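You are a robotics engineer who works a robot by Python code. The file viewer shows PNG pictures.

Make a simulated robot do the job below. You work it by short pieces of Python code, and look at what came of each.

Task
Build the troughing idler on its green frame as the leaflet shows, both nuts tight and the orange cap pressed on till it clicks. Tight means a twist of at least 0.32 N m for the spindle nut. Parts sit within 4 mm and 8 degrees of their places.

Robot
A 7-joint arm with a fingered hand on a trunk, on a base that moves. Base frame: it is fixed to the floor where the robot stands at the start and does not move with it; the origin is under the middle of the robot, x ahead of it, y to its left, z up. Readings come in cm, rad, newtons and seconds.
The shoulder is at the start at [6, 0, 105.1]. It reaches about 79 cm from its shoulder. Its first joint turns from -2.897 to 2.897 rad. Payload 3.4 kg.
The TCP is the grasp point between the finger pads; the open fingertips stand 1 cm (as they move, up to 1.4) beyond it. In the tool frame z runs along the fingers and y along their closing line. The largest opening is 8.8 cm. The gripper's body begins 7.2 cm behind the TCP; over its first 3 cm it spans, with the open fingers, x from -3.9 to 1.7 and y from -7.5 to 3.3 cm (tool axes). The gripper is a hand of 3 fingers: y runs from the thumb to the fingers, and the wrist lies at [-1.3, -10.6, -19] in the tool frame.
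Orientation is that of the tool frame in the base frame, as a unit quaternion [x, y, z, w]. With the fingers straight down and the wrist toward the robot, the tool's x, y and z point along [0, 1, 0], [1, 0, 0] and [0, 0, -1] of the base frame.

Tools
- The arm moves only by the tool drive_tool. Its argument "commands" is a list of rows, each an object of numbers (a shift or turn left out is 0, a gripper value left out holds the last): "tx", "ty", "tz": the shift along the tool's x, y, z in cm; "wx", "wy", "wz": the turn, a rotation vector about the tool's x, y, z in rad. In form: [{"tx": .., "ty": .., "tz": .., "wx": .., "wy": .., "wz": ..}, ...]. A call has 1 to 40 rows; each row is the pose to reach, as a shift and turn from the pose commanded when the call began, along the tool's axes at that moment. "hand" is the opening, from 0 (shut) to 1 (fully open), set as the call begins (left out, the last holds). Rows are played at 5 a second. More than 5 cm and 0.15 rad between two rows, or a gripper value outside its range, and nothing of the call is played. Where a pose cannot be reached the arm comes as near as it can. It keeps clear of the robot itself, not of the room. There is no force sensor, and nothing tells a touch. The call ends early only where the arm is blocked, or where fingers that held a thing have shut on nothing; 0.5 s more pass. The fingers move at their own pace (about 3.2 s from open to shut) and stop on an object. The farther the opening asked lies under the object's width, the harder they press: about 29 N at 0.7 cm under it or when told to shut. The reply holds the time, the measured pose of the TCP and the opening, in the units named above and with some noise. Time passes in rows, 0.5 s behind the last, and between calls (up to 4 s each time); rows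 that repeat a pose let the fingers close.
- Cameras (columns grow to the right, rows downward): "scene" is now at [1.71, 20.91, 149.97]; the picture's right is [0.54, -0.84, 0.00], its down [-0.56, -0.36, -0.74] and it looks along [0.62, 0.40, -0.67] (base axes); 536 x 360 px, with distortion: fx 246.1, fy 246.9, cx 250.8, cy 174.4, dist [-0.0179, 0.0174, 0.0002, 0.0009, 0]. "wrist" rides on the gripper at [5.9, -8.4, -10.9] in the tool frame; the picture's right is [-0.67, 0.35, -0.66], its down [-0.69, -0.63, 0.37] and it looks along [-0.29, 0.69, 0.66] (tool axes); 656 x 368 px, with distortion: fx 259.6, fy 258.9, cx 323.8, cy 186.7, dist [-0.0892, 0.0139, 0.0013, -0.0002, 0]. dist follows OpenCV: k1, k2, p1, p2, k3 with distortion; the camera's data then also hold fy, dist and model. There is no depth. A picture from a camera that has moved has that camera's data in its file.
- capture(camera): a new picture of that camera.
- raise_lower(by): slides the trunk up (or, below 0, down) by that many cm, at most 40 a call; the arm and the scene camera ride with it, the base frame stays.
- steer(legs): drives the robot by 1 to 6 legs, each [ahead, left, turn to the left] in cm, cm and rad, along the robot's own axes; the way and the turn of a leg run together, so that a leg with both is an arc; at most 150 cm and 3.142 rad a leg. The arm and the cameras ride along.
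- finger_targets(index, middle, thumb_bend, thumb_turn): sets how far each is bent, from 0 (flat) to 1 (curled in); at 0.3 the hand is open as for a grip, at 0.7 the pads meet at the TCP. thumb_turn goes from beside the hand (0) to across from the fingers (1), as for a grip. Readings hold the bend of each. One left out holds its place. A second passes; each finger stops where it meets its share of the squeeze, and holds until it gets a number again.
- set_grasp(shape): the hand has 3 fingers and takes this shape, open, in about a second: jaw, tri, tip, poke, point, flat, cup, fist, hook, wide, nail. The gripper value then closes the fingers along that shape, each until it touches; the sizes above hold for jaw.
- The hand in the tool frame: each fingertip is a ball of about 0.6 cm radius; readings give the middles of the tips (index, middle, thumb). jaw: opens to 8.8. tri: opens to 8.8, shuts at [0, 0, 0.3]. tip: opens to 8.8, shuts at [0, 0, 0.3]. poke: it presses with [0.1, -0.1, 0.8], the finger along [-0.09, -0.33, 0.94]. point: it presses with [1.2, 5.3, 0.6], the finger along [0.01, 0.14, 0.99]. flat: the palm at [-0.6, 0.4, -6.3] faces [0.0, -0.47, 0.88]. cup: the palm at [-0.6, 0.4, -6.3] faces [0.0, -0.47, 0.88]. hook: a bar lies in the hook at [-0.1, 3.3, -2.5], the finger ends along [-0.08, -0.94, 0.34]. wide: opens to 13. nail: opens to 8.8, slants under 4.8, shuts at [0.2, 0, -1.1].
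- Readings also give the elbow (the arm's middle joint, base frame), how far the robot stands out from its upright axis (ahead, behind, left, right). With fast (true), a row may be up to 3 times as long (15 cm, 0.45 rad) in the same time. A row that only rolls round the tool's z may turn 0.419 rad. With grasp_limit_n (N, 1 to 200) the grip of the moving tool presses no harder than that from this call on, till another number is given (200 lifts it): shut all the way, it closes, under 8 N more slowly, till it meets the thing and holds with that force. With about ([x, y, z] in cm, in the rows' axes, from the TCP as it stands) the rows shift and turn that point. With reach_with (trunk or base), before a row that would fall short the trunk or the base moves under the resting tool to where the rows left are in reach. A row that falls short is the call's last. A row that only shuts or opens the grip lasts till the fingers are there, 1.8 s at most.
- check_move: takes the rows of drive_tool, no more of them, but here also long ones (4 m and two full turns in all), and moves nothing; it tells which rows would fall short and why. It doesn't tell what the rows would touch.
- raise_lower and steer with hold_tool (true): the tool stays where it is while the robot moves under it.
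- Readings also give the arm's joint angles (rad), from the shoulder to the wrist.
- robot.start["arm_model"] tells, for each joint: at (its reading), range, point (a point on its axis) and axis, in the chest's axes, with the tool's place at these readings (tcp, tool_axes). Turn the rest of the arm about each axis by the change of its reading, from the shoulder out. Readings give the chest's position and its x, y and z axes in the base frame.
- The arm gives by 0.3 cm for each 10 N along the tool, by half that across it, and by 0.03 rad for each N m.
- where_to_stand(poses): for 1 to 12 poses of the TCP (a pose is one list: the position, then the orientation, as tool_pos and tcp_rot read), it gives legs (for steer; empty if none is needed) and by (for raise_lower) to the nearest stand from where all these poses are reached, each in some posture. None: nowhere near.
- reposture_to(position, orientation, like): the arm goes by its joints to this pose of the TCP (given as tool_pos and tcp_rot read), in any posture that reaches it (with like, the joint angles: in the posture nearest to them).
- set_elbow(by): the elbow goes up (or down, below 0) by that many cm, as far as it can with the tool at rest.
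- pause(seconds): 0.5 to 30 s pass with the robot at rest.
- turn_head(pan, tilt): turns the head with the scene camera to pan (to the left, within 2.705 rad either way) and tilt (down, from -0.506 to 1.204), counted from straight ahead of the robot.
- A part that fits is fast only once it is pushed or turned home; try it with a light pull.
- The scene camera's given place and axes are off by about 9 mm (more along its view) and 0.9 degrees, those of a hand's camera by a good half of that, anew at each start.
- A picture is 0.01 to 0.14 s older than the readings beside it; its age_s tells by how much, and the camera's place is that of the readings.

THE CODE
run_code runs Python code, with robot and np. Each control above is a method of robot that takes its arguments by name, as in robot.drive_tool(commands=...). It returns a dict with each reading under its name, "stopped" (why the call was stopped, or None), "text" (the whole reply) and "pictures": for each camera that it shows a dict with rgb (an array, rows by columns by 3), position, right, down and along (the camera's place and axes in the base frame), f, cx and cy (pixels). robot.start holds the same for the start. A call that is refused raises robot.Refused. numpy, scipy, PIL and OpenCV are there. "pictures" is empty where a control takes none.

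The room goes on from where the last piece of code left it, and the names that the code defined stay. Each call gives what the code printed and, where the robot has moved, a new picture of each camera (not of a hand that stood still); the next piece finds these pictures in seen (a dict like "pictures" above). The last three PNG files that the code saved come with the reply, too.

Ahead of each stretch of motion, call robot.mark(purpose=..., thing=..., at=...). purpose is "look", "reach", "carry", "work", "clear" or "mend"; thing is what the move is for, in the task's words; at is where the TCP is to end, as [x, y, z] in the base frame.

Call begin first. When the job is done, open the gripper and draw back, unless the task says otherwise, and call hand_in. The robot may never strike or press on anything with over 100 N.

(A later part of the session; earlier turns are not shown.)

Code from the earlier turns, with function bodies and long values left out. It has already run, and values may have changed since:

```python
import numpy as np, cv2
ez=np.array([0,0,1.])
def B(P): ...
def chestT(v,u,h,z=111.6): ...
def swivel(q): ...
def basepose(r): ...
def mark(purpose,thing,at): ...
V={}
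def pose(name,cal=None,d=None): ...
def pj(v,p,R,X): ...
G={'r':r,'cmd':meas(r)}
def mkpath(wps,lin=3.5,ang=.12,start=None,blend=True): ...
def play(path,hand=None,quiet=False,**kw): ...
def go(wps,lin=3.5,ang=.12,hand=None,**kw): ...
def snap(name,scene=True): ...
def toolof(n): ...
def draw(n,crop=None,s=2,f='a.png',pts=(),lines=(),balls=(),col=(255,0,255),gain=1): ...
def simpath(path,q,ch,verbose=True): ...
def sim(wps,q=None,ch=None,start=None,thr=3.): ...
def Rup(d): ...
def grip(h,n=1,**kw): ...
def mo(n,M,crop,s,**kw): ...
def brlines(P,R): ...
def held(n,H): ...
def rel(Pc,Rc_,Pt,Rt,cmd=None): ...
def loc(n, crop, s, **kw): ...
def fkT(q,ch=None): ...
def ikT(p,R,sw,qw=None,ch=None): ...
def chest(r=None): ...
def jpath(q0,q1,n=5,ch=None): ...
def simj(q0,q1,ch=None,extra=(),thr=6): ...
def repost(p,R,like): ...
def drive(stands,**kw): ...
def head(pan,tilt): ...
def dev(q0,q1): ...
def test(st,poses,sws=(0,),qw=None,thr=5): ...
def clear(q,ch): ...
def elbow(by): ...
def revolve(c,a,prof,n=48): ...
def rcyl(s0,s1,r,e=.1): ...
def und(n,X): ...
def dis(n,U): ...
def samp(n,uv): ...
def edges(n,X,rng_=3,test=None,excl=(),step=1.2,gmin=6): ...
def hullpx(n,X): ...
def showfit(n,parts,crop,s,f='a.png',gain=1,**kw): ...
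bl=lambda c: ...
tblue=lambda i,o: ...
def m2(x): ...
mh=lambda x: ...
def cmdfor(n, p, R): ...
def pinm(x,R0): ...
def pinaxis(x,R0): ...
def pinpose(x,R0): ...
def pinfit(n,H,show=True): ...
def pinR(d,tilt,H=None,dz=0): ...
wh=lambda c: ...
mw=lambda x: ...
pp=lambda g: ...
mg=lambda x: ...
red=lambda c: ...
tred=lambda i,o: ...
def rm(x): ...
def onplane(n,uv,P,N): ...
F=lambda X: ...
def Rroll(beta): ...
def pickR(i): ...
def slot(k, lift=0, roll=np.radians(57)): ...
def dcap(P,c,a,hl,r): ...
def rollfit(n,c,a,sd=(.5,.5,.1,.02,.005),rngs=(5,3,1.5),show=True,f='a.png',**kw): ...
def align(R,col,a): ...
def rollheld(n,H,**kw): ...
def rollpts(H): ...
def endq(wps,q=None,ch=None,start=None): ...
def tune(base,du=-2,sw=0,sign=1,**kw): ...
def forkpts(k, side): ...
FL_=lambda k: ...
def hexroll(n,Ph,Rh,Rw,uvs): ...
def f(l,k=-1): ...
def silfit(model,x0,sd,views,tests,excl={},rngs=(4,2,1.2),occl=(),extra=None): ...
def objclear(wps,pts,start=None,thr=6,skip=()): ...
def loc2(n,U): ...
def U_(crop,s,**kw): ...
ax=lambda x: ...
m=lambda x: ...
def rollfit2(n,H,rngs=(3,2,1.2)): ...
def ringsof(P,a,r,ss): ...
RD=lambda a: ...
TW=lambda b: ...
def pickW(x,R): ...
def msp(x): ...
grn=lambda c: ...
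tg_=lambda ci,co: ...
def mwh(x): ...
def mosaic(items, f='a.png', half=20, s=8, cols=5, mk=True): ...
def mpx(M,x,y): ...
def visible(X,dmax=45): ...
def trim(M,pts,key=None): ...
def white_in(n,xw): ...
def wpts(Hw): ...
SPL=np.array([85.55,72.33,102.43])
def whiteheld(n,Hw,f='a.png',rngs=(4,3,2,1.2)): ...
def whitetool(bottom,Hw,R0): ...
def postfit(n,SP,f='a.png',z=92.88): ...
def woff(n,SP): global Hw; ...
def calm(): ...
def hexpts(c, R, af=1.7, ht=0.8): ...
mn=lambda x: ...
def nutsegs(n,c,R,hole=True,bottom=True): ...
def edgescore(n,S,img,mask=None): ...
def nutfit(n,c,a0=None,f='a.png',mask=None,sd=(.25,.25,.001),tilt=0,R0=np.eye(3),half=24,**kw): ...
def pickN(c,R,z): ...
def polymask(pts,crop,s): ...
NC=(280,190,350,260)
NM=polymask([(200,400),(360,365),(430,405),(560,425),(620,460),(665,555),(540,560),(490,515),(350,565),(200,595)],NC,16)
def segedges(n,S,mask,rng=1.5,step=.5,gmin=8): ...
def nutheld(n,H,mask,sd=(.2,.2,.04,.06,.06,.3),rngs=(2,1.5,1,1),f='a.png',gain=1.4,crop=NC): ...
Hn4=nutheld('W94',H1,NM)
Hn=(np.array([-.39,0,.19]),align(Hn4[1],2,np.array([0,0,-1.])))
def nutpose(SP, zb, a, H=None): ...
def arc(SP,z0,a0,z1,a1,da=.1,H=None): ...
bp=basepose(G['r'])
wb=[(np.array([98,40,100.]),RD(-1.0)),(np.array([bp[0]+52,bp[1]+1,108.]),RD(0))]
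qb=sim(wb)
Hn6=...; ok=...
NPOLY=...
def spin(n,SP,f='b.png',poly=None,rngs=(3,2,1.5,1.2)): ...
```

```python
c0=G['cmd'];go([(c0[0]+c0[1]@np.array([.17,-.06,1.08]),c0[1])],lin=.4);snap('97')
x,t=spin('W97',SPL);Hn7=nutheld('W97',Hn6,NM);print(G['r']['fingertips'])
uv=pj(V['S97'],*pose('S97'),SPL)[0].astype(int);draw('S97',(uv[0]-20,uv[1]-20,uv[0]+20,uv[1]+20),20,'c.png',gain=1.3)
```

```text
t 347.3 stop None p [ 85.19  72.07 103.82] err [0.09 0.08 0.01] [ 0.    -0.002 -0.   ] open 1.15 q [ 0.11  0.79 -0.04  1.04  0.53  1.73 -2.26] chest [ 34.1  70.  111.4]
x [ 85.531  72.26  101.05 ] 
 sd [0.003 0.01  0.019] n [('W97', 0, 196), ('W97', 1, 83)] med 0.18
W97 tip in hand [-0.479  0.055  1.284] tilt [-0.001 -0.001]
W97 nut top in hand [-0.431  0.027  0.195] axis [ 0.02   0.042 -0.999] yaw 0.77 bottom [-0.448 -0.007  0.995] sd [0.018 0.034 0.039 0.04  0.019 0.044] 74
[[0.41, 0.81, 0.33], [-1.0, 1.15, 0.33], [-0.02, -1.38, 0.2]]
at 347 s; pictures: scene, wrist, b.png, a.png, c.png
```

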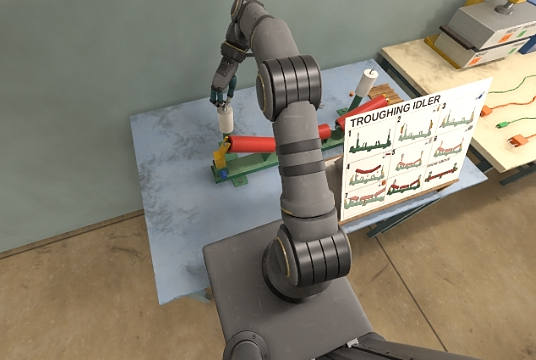

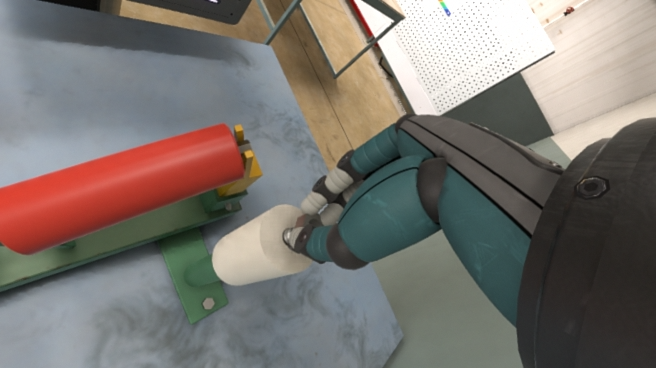

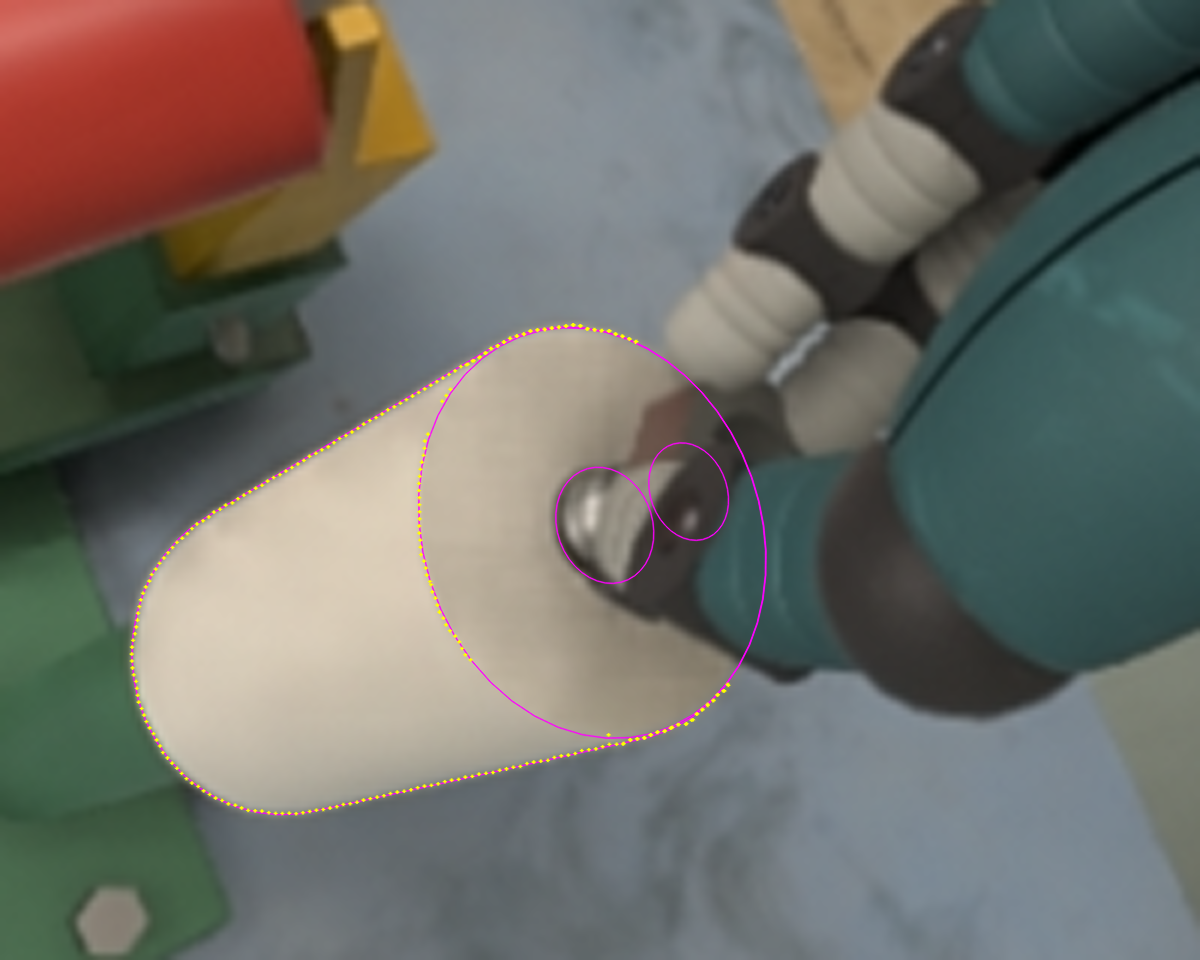

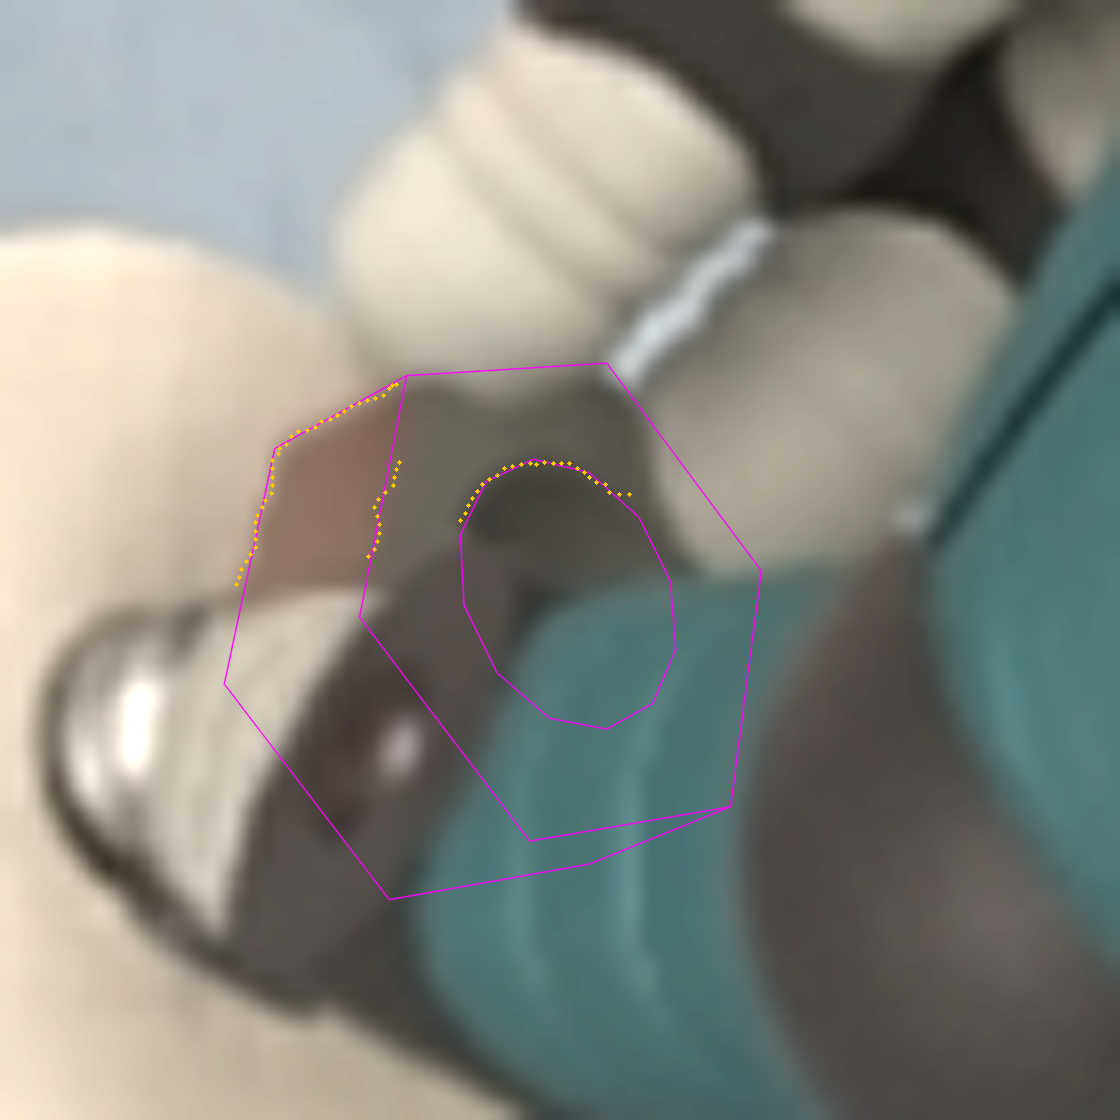

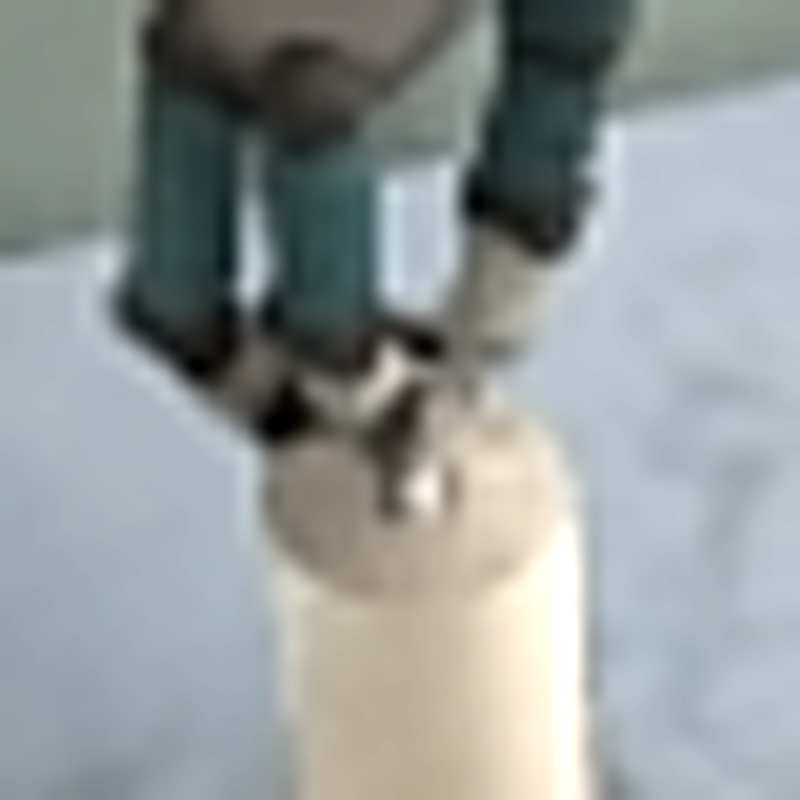

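```python
c0=G['cmd'];go([(c0[0]+c0[1]@np.array([-.02,.02,.5]),c0[1])],lin=.17);snap('98')
x,t=spin('W98',SPL);Hn8=nutheld('W98',Hn7,NM);print(G['r']['fingertips'])
uv=pj(V['S98'],*pose('S98'),SPL)[0].astype(int);draw('S98',(uv[0]-20,uv[1]-20,uv[0]+20,uv[1]+20),20,'c.png',gain=1.3)
```

```text
t 348.6 stop None p [ 85.07  72.05 103.45] err [-0.04  0.03  0.14] [ 0.    -0.002 -0.   ] open 1.15 q [ 0.11  0.79 -0.04  1.04  0.53  1.72 -2.27] chest [ 34.1  70.  111.4]
x [ 85.522  72.337 101.042] 
 sd [0.003 0.011 0.02 ] n [('W98', 0, 196), ('W98', 1, 92)] med 0.19
W98 tip in hand [-0.509  0.044  0.967] tilt [-0.002  0.001]
W98 nut top in hand [-0.455  0.029  0.194] axis [ 0.038  0.039 -0.999] yaw 0.86 bottom [-0.485 -0.002  0.993] sd [0.018 0.034 0.039 0.041 0.016 0.039] 84
[[0.53, 0.75, 0.15], [-0.98, 0.95, 0.15], [-0.02, -1.38, 0.2]]
at 349 s; pictures: scene, wrist, b.png, a.png, c.png
```

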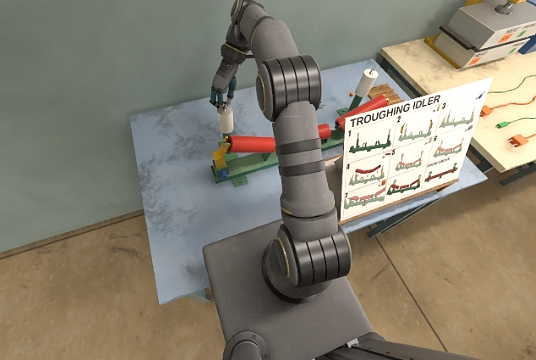

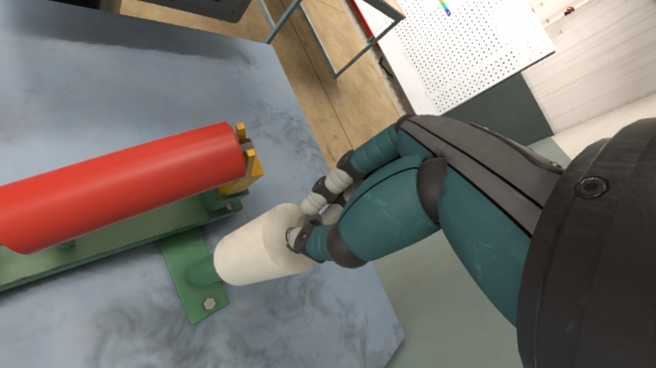

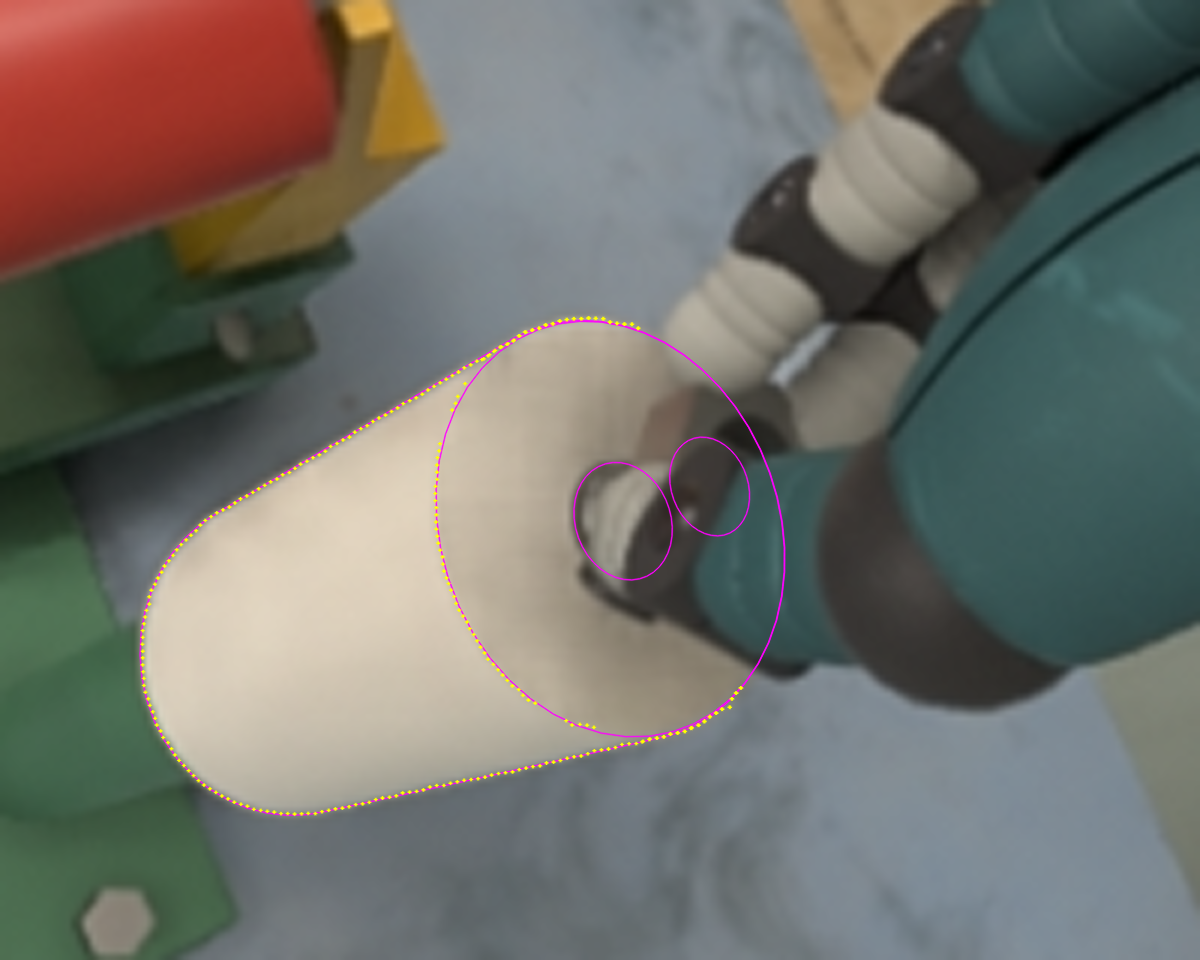

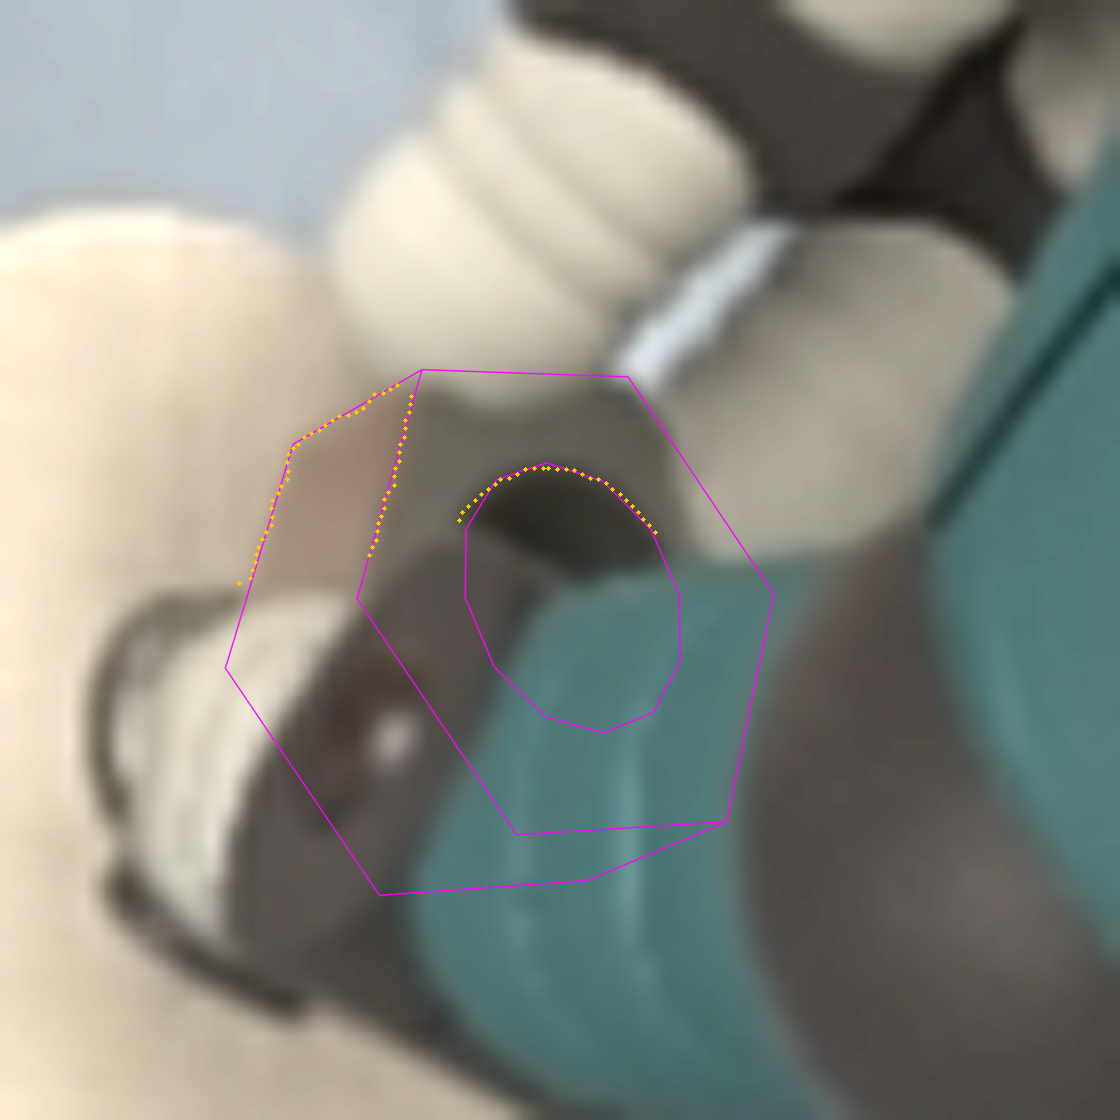

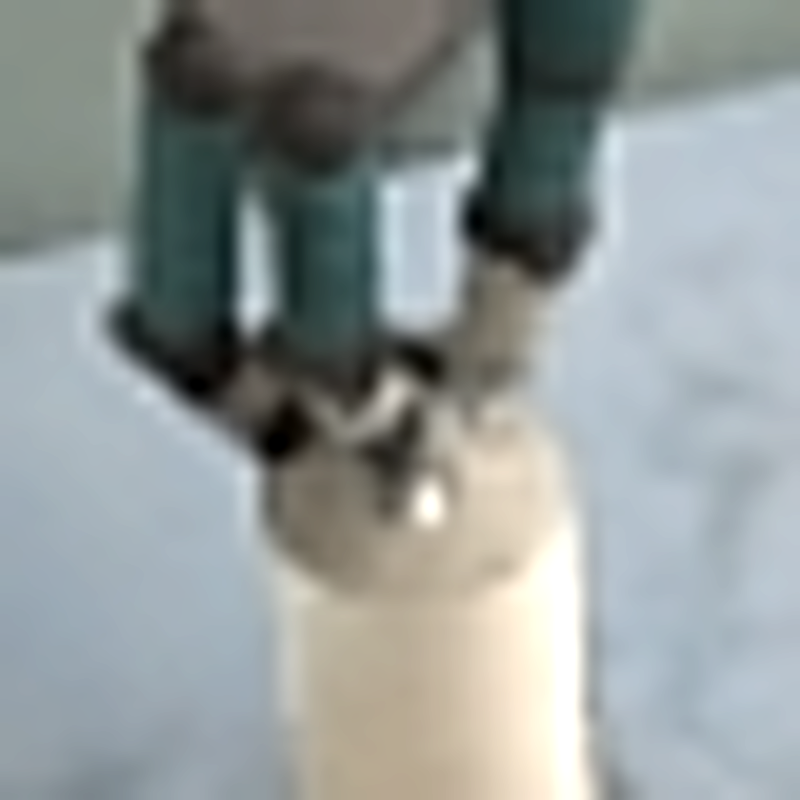

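```python
HT=(np.array([-.48,.04,.19]),np.eye(3));c0=G['cmd'];CL=c0[0]+c0[1]@HT[0];zb=CL[2]-.8;print(CL,zb)
mark('work','first nut',c0[0])
def turn(C,z0,a0,z1,a1,H,rate=.14,**kw):
    n=int(np.ceil(abs(a1-a0)/rate))+2;w=np.ones(n);w[[0,-1]]=.35;w[[1,-2]]=.7;s=np.cumsum(w)/w.sum()
    return play([nutpose(C,z0+(z1-z0)*t,a0+(a1-a0)*t,H) for t in s],**kw)
turn(CL,zb,2.1,zb-.03,.5,HT,.1);snap('99')
x,t=spin('W99',SPL);Hn9=nutheld('W99',Hn8,NM);print(G['r']['fingertips'])
uv=pj(V['S99'],*pose('S99'),SPL)[0].astype(int);draw('S99',(uv[0]-20,uv[1]-20,uv[0]+20,uv[1]+20),20,'c.png',gain=1.3)
```

```text
[ 85.498  72.3   103.12 ] 102.32000000000001
t 352.8 stop None p [ 85.26  72.78 103.51] err [0.03 0.08 0.23] [ 0.001  0.002 -0.003] open 1.15 q [-0.11  0.2  -0.23  1.94  0.77  0.58 -1.16] chest [ 34.2  70.  111.4]
x [ 85.467  72.295 100.973] 
 sd [0.01  0.003 0.02 ] n [('W99', 0, 194), ('W99', 1, 90)] med 0.17
W99 tip in hand [-0.545  0.059  0.904] tilt [ 0.002 -0.002]
W99 nut top in hand [-0.415  0.104  0.195] axis [ 0.039  0.076 -0.996] yaw 0.87 bottom [-0.446  0.043  0.992] sd [0.019 0.04  0.039 0.054 0.021 0.056] 51
[[0.51, 0.93, 0.3], [-0.93, 1.1, 0.22], [0.05, -1.16, 0.28]]
at 353 s; pictures: scene, wrist, b.png, a.png, c.png
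```

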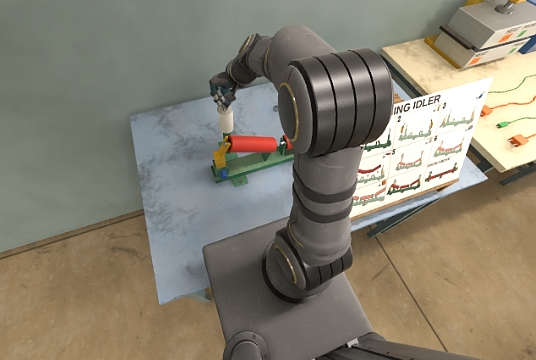

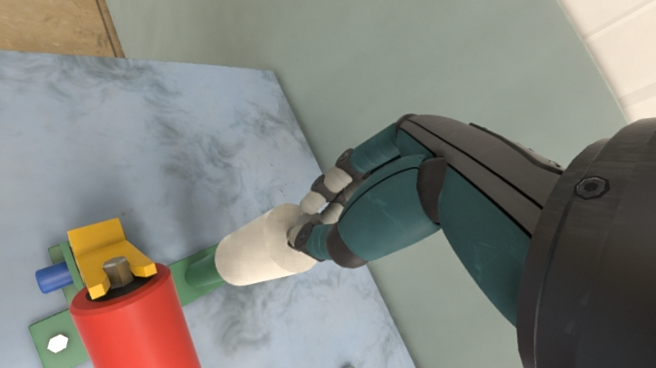

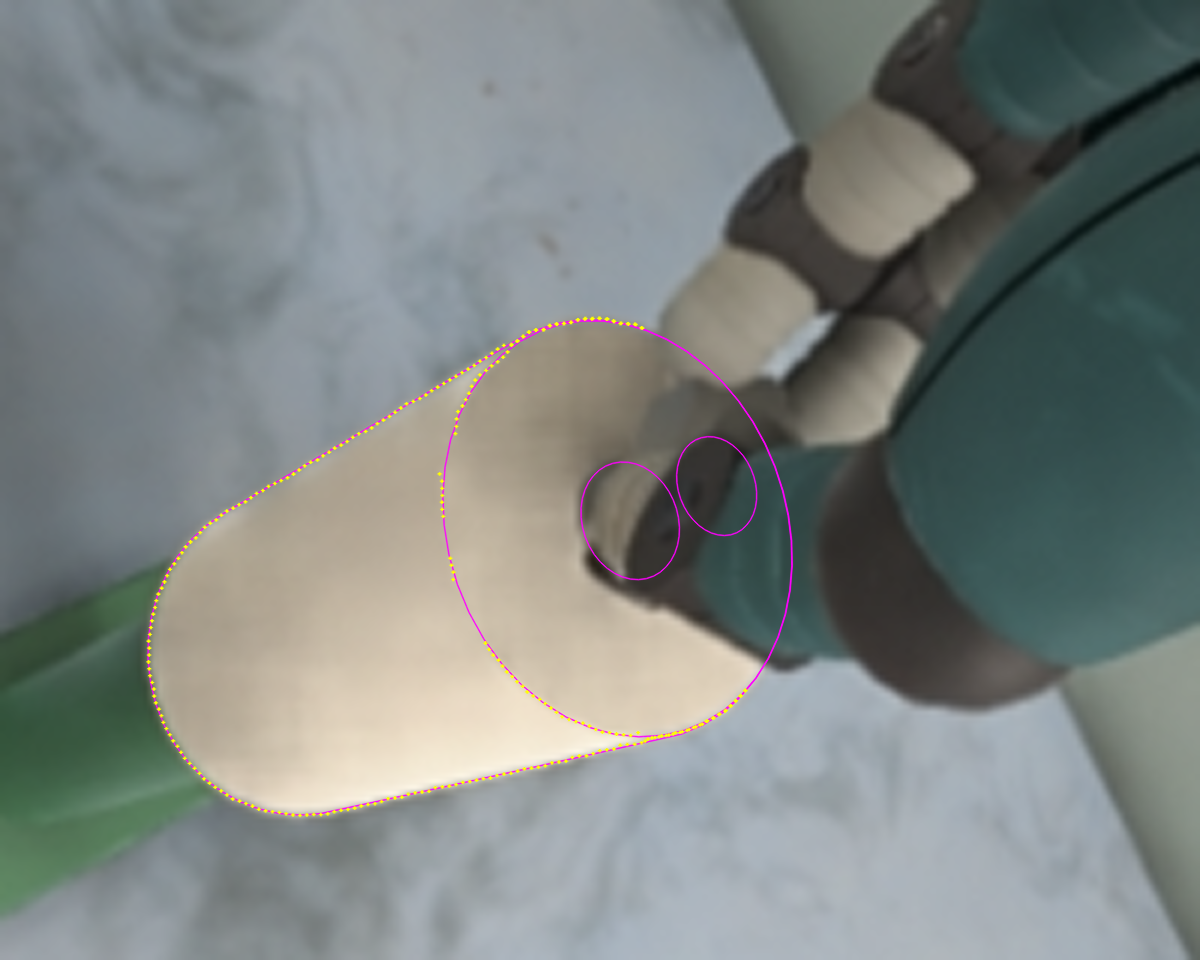

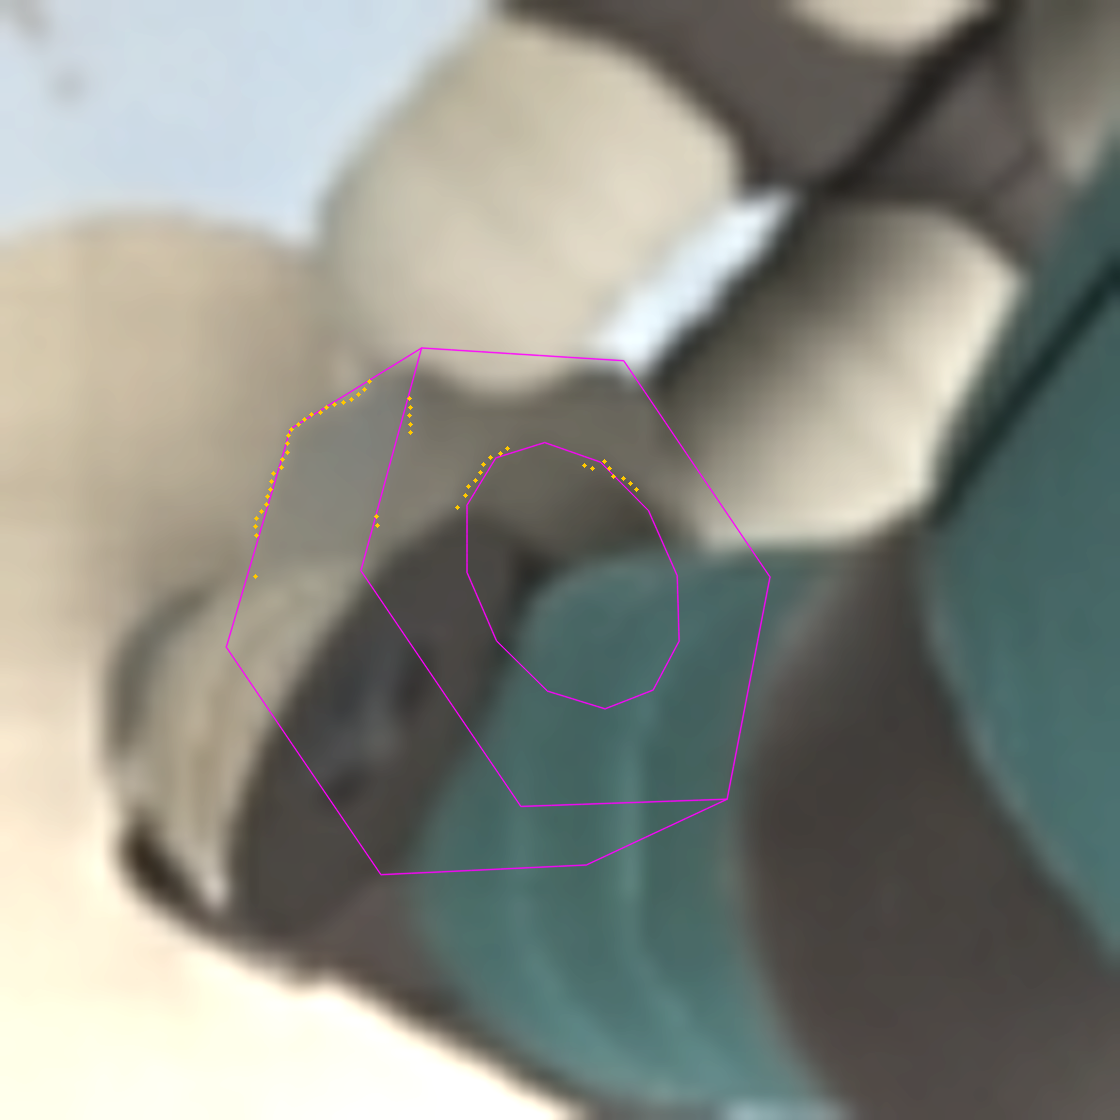

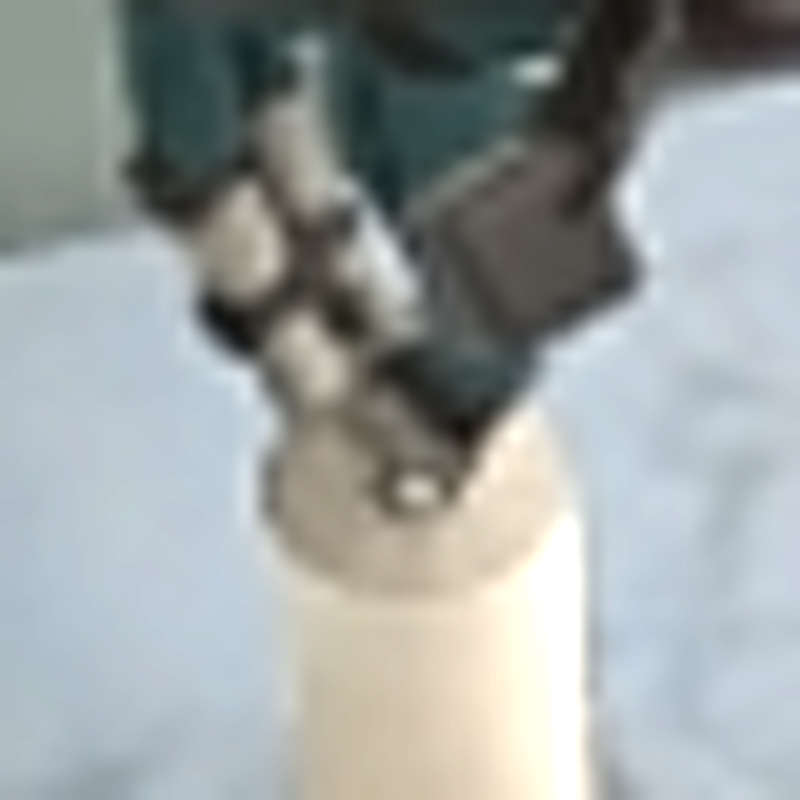

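```python
turn(CL,zb-.03,.5,zb-.11,-2.1,HT,.12);snap('100')
x,t=spin('W100',SPL);Hn10=nutheld('W100',Hn8,NM);print(G['r']['fingertips'])
uv=pj(V['S100'],*pose('S100'),SPL)[0].astype(int);draw('S100',(uv[0]-20,uv[1]-20,uv[0]+20,uv[1]+20),20,'c.png',gain=1.3)
```

```text
t 358.1 stop None p [ 85.87  72.18 103.37] err [-0.06  0.08  0.17] [ 0.002 -0.001 -0.   ] open 1.01 q [-0.72  0.96 -0.96  1.09  0.17  1.69  2.  ] chest [ 34.2  70.1 111.5]
x [ 85.629  72.417 101.163] 
 sd [0.01  0.005 0.02 ] n [('W100', 0, 187), ('W100', 1, 109)] med 0.21
W100 tip in hand [-0.358 -0.011  0.713] tilt [ 0.001 -0.004]
W100 nut top in hand [-0.456 -0.002  0.195] axis [-0.02  0.02 -1.  ] yaw 0.84 bottom [-0.44  -0.018  0.995] sd [0.018 0.034 0.039 0.042 0.017 0.04 ] 83
[[0.49, 0.9, 0.26], [-0.93, 1.1, 0.22], [0.01, -1.35, 0.32]]
at 358 s; pictures: scene, wrist, b.png, a.png, c.png
```

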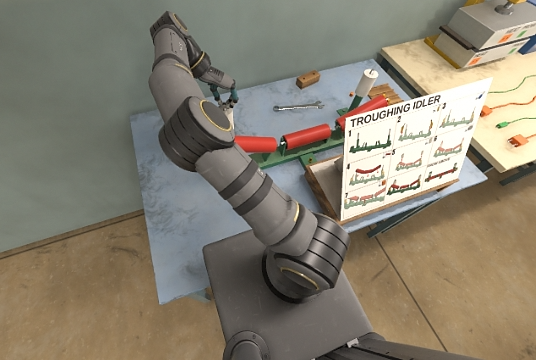

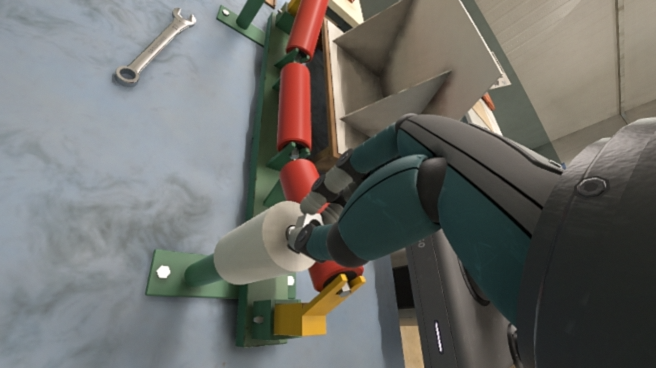

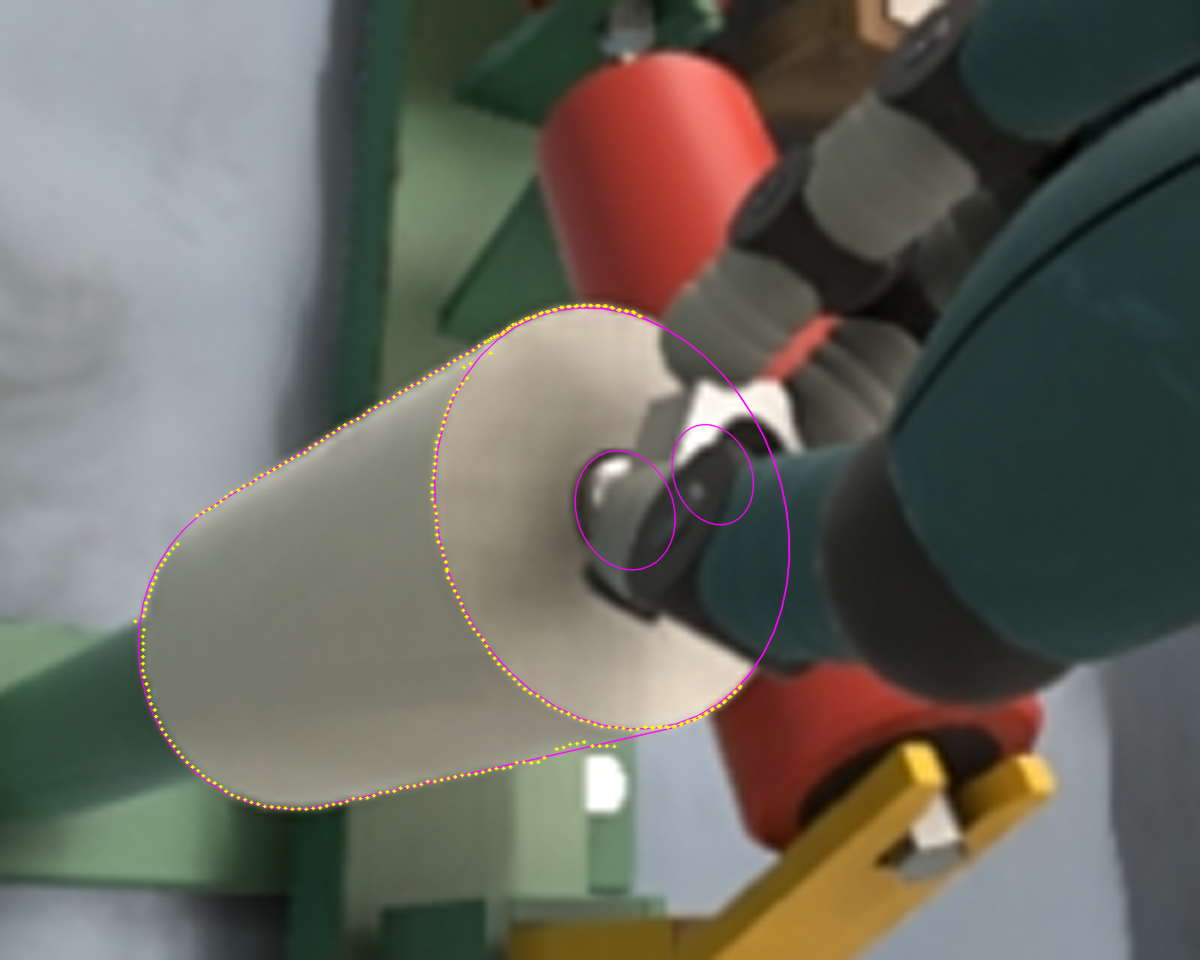

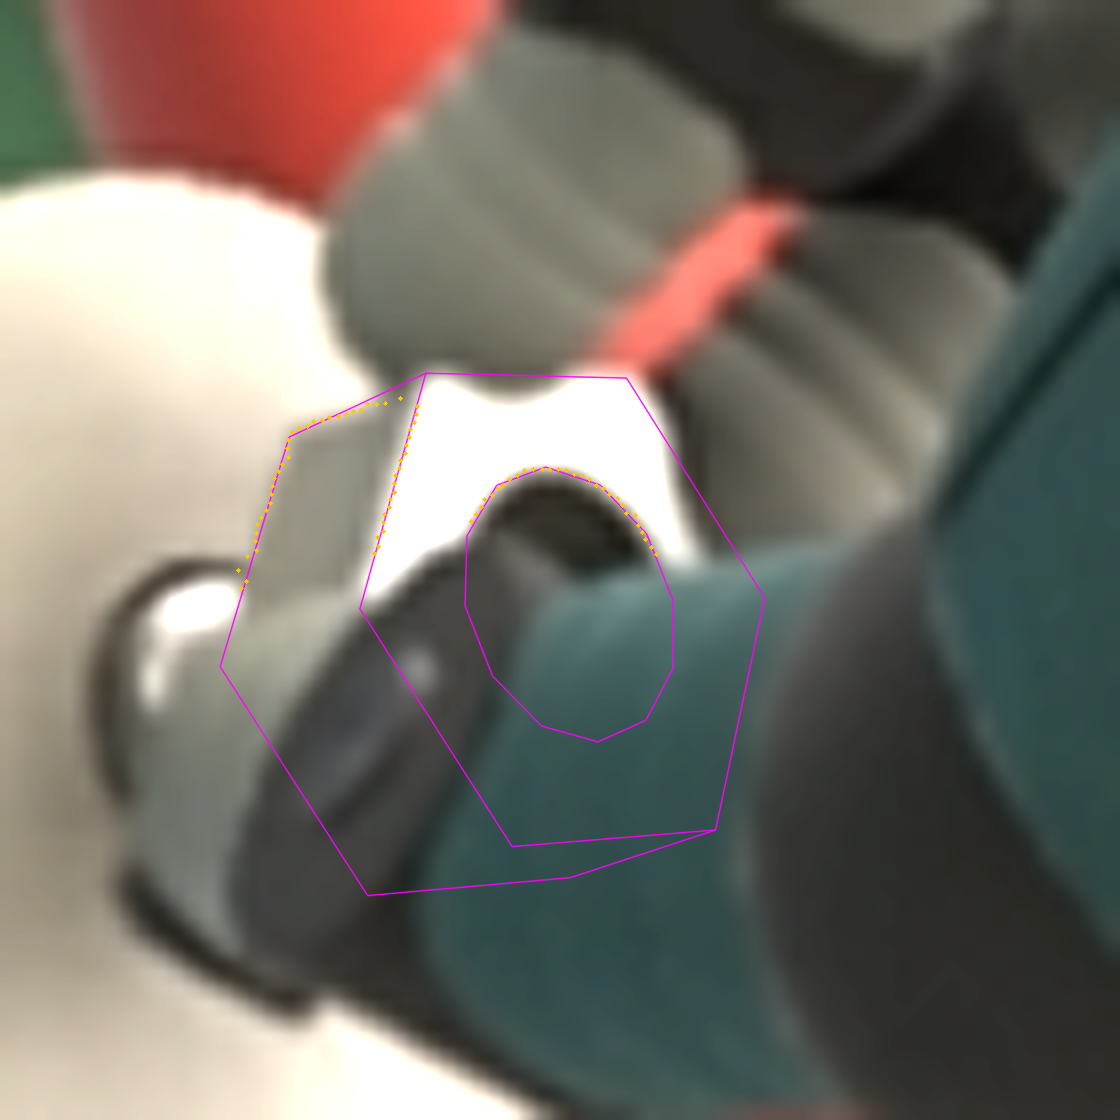

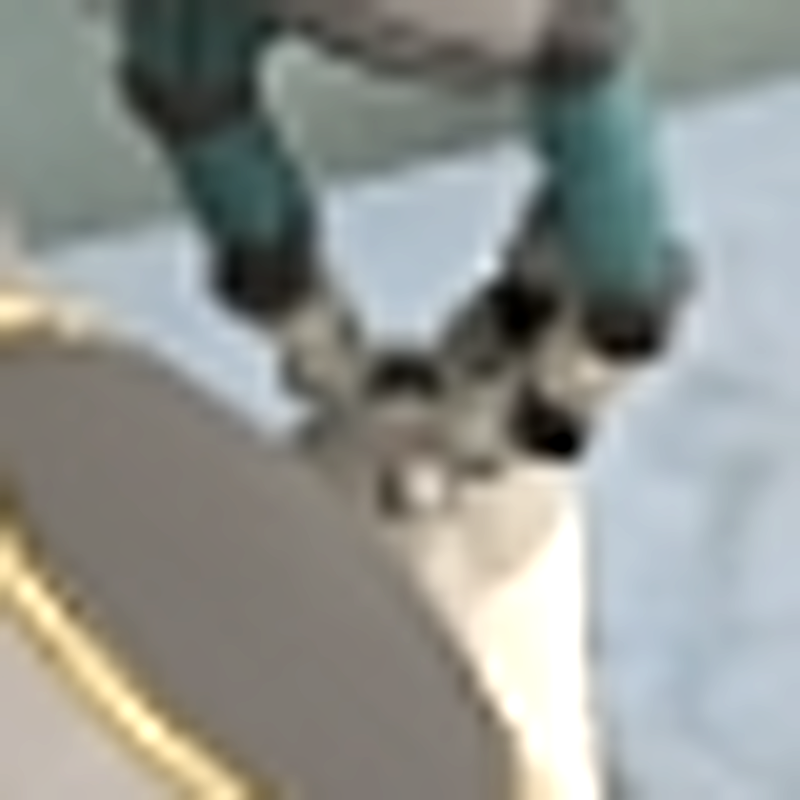

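```python
grip(.29);snap('101');print(G['r']['fingertips'])
OPOLY=[(656,118),(405,112),(345,145),(312,175),(302,195),(312,210),(326,224),(330,236),(300,234),(282,240),(280,255),(298,266),(320,276),(355,278),(440,235),(470,290),(518,330),(520,368),(656,368)]
x,t=spin('W101',SPL,poly=OPOLY)
OM=polymask([(150,400),(400,300),(600,300),(700,450),(740,650),(560,690),(420,640),(150,660)],NC,16)
Hn11=nutheld('W101',Hn10,OM,gain=1)
uv=pj(V['S101'],*pose('S101'),SPL)[0].astype(int);draw('S101',(uv[0]-20,uv[1]-20,uv[0]+20,uv[1]+20),20,'c.png',gain=1.3)
```

```text
t 359.5 stop None p [ 85.86  72.18 103.39] err [-0.07  0.09  0.19] [ 0.002 -0.001 -0.   ] open 2.49 q [-0.72  0.96 -0.96  1.09  0.17  1.69  2.  ] chest [ 34.2  70.1 111.5]
[[0.48, 1.8, 0.31], [-0.98, 1.92, 0.35], [-0.04, -2.0, 0.28]]
x [ 85.638  72.404 101.174] 
 sd [0.009 0.006 0.016] n [('W101', 0, 205), ('W101', 1, 125)] med 0.19
W101 tip in hand [-0.339 -0.005  0.725] tilt [ 0.    -0.004]
W101 nut top in hand [-0.539 -0.054  0.219] axis [ 0.005  0.071 -0.997] yaw 1.04 bottom [-0.543 -0.111  1.017] sd [0.022 0.04  0.048 0.022 0.019 0.025] 97
at 359 s; pictures: scene, wrist, b.png, a.png, c.png
```

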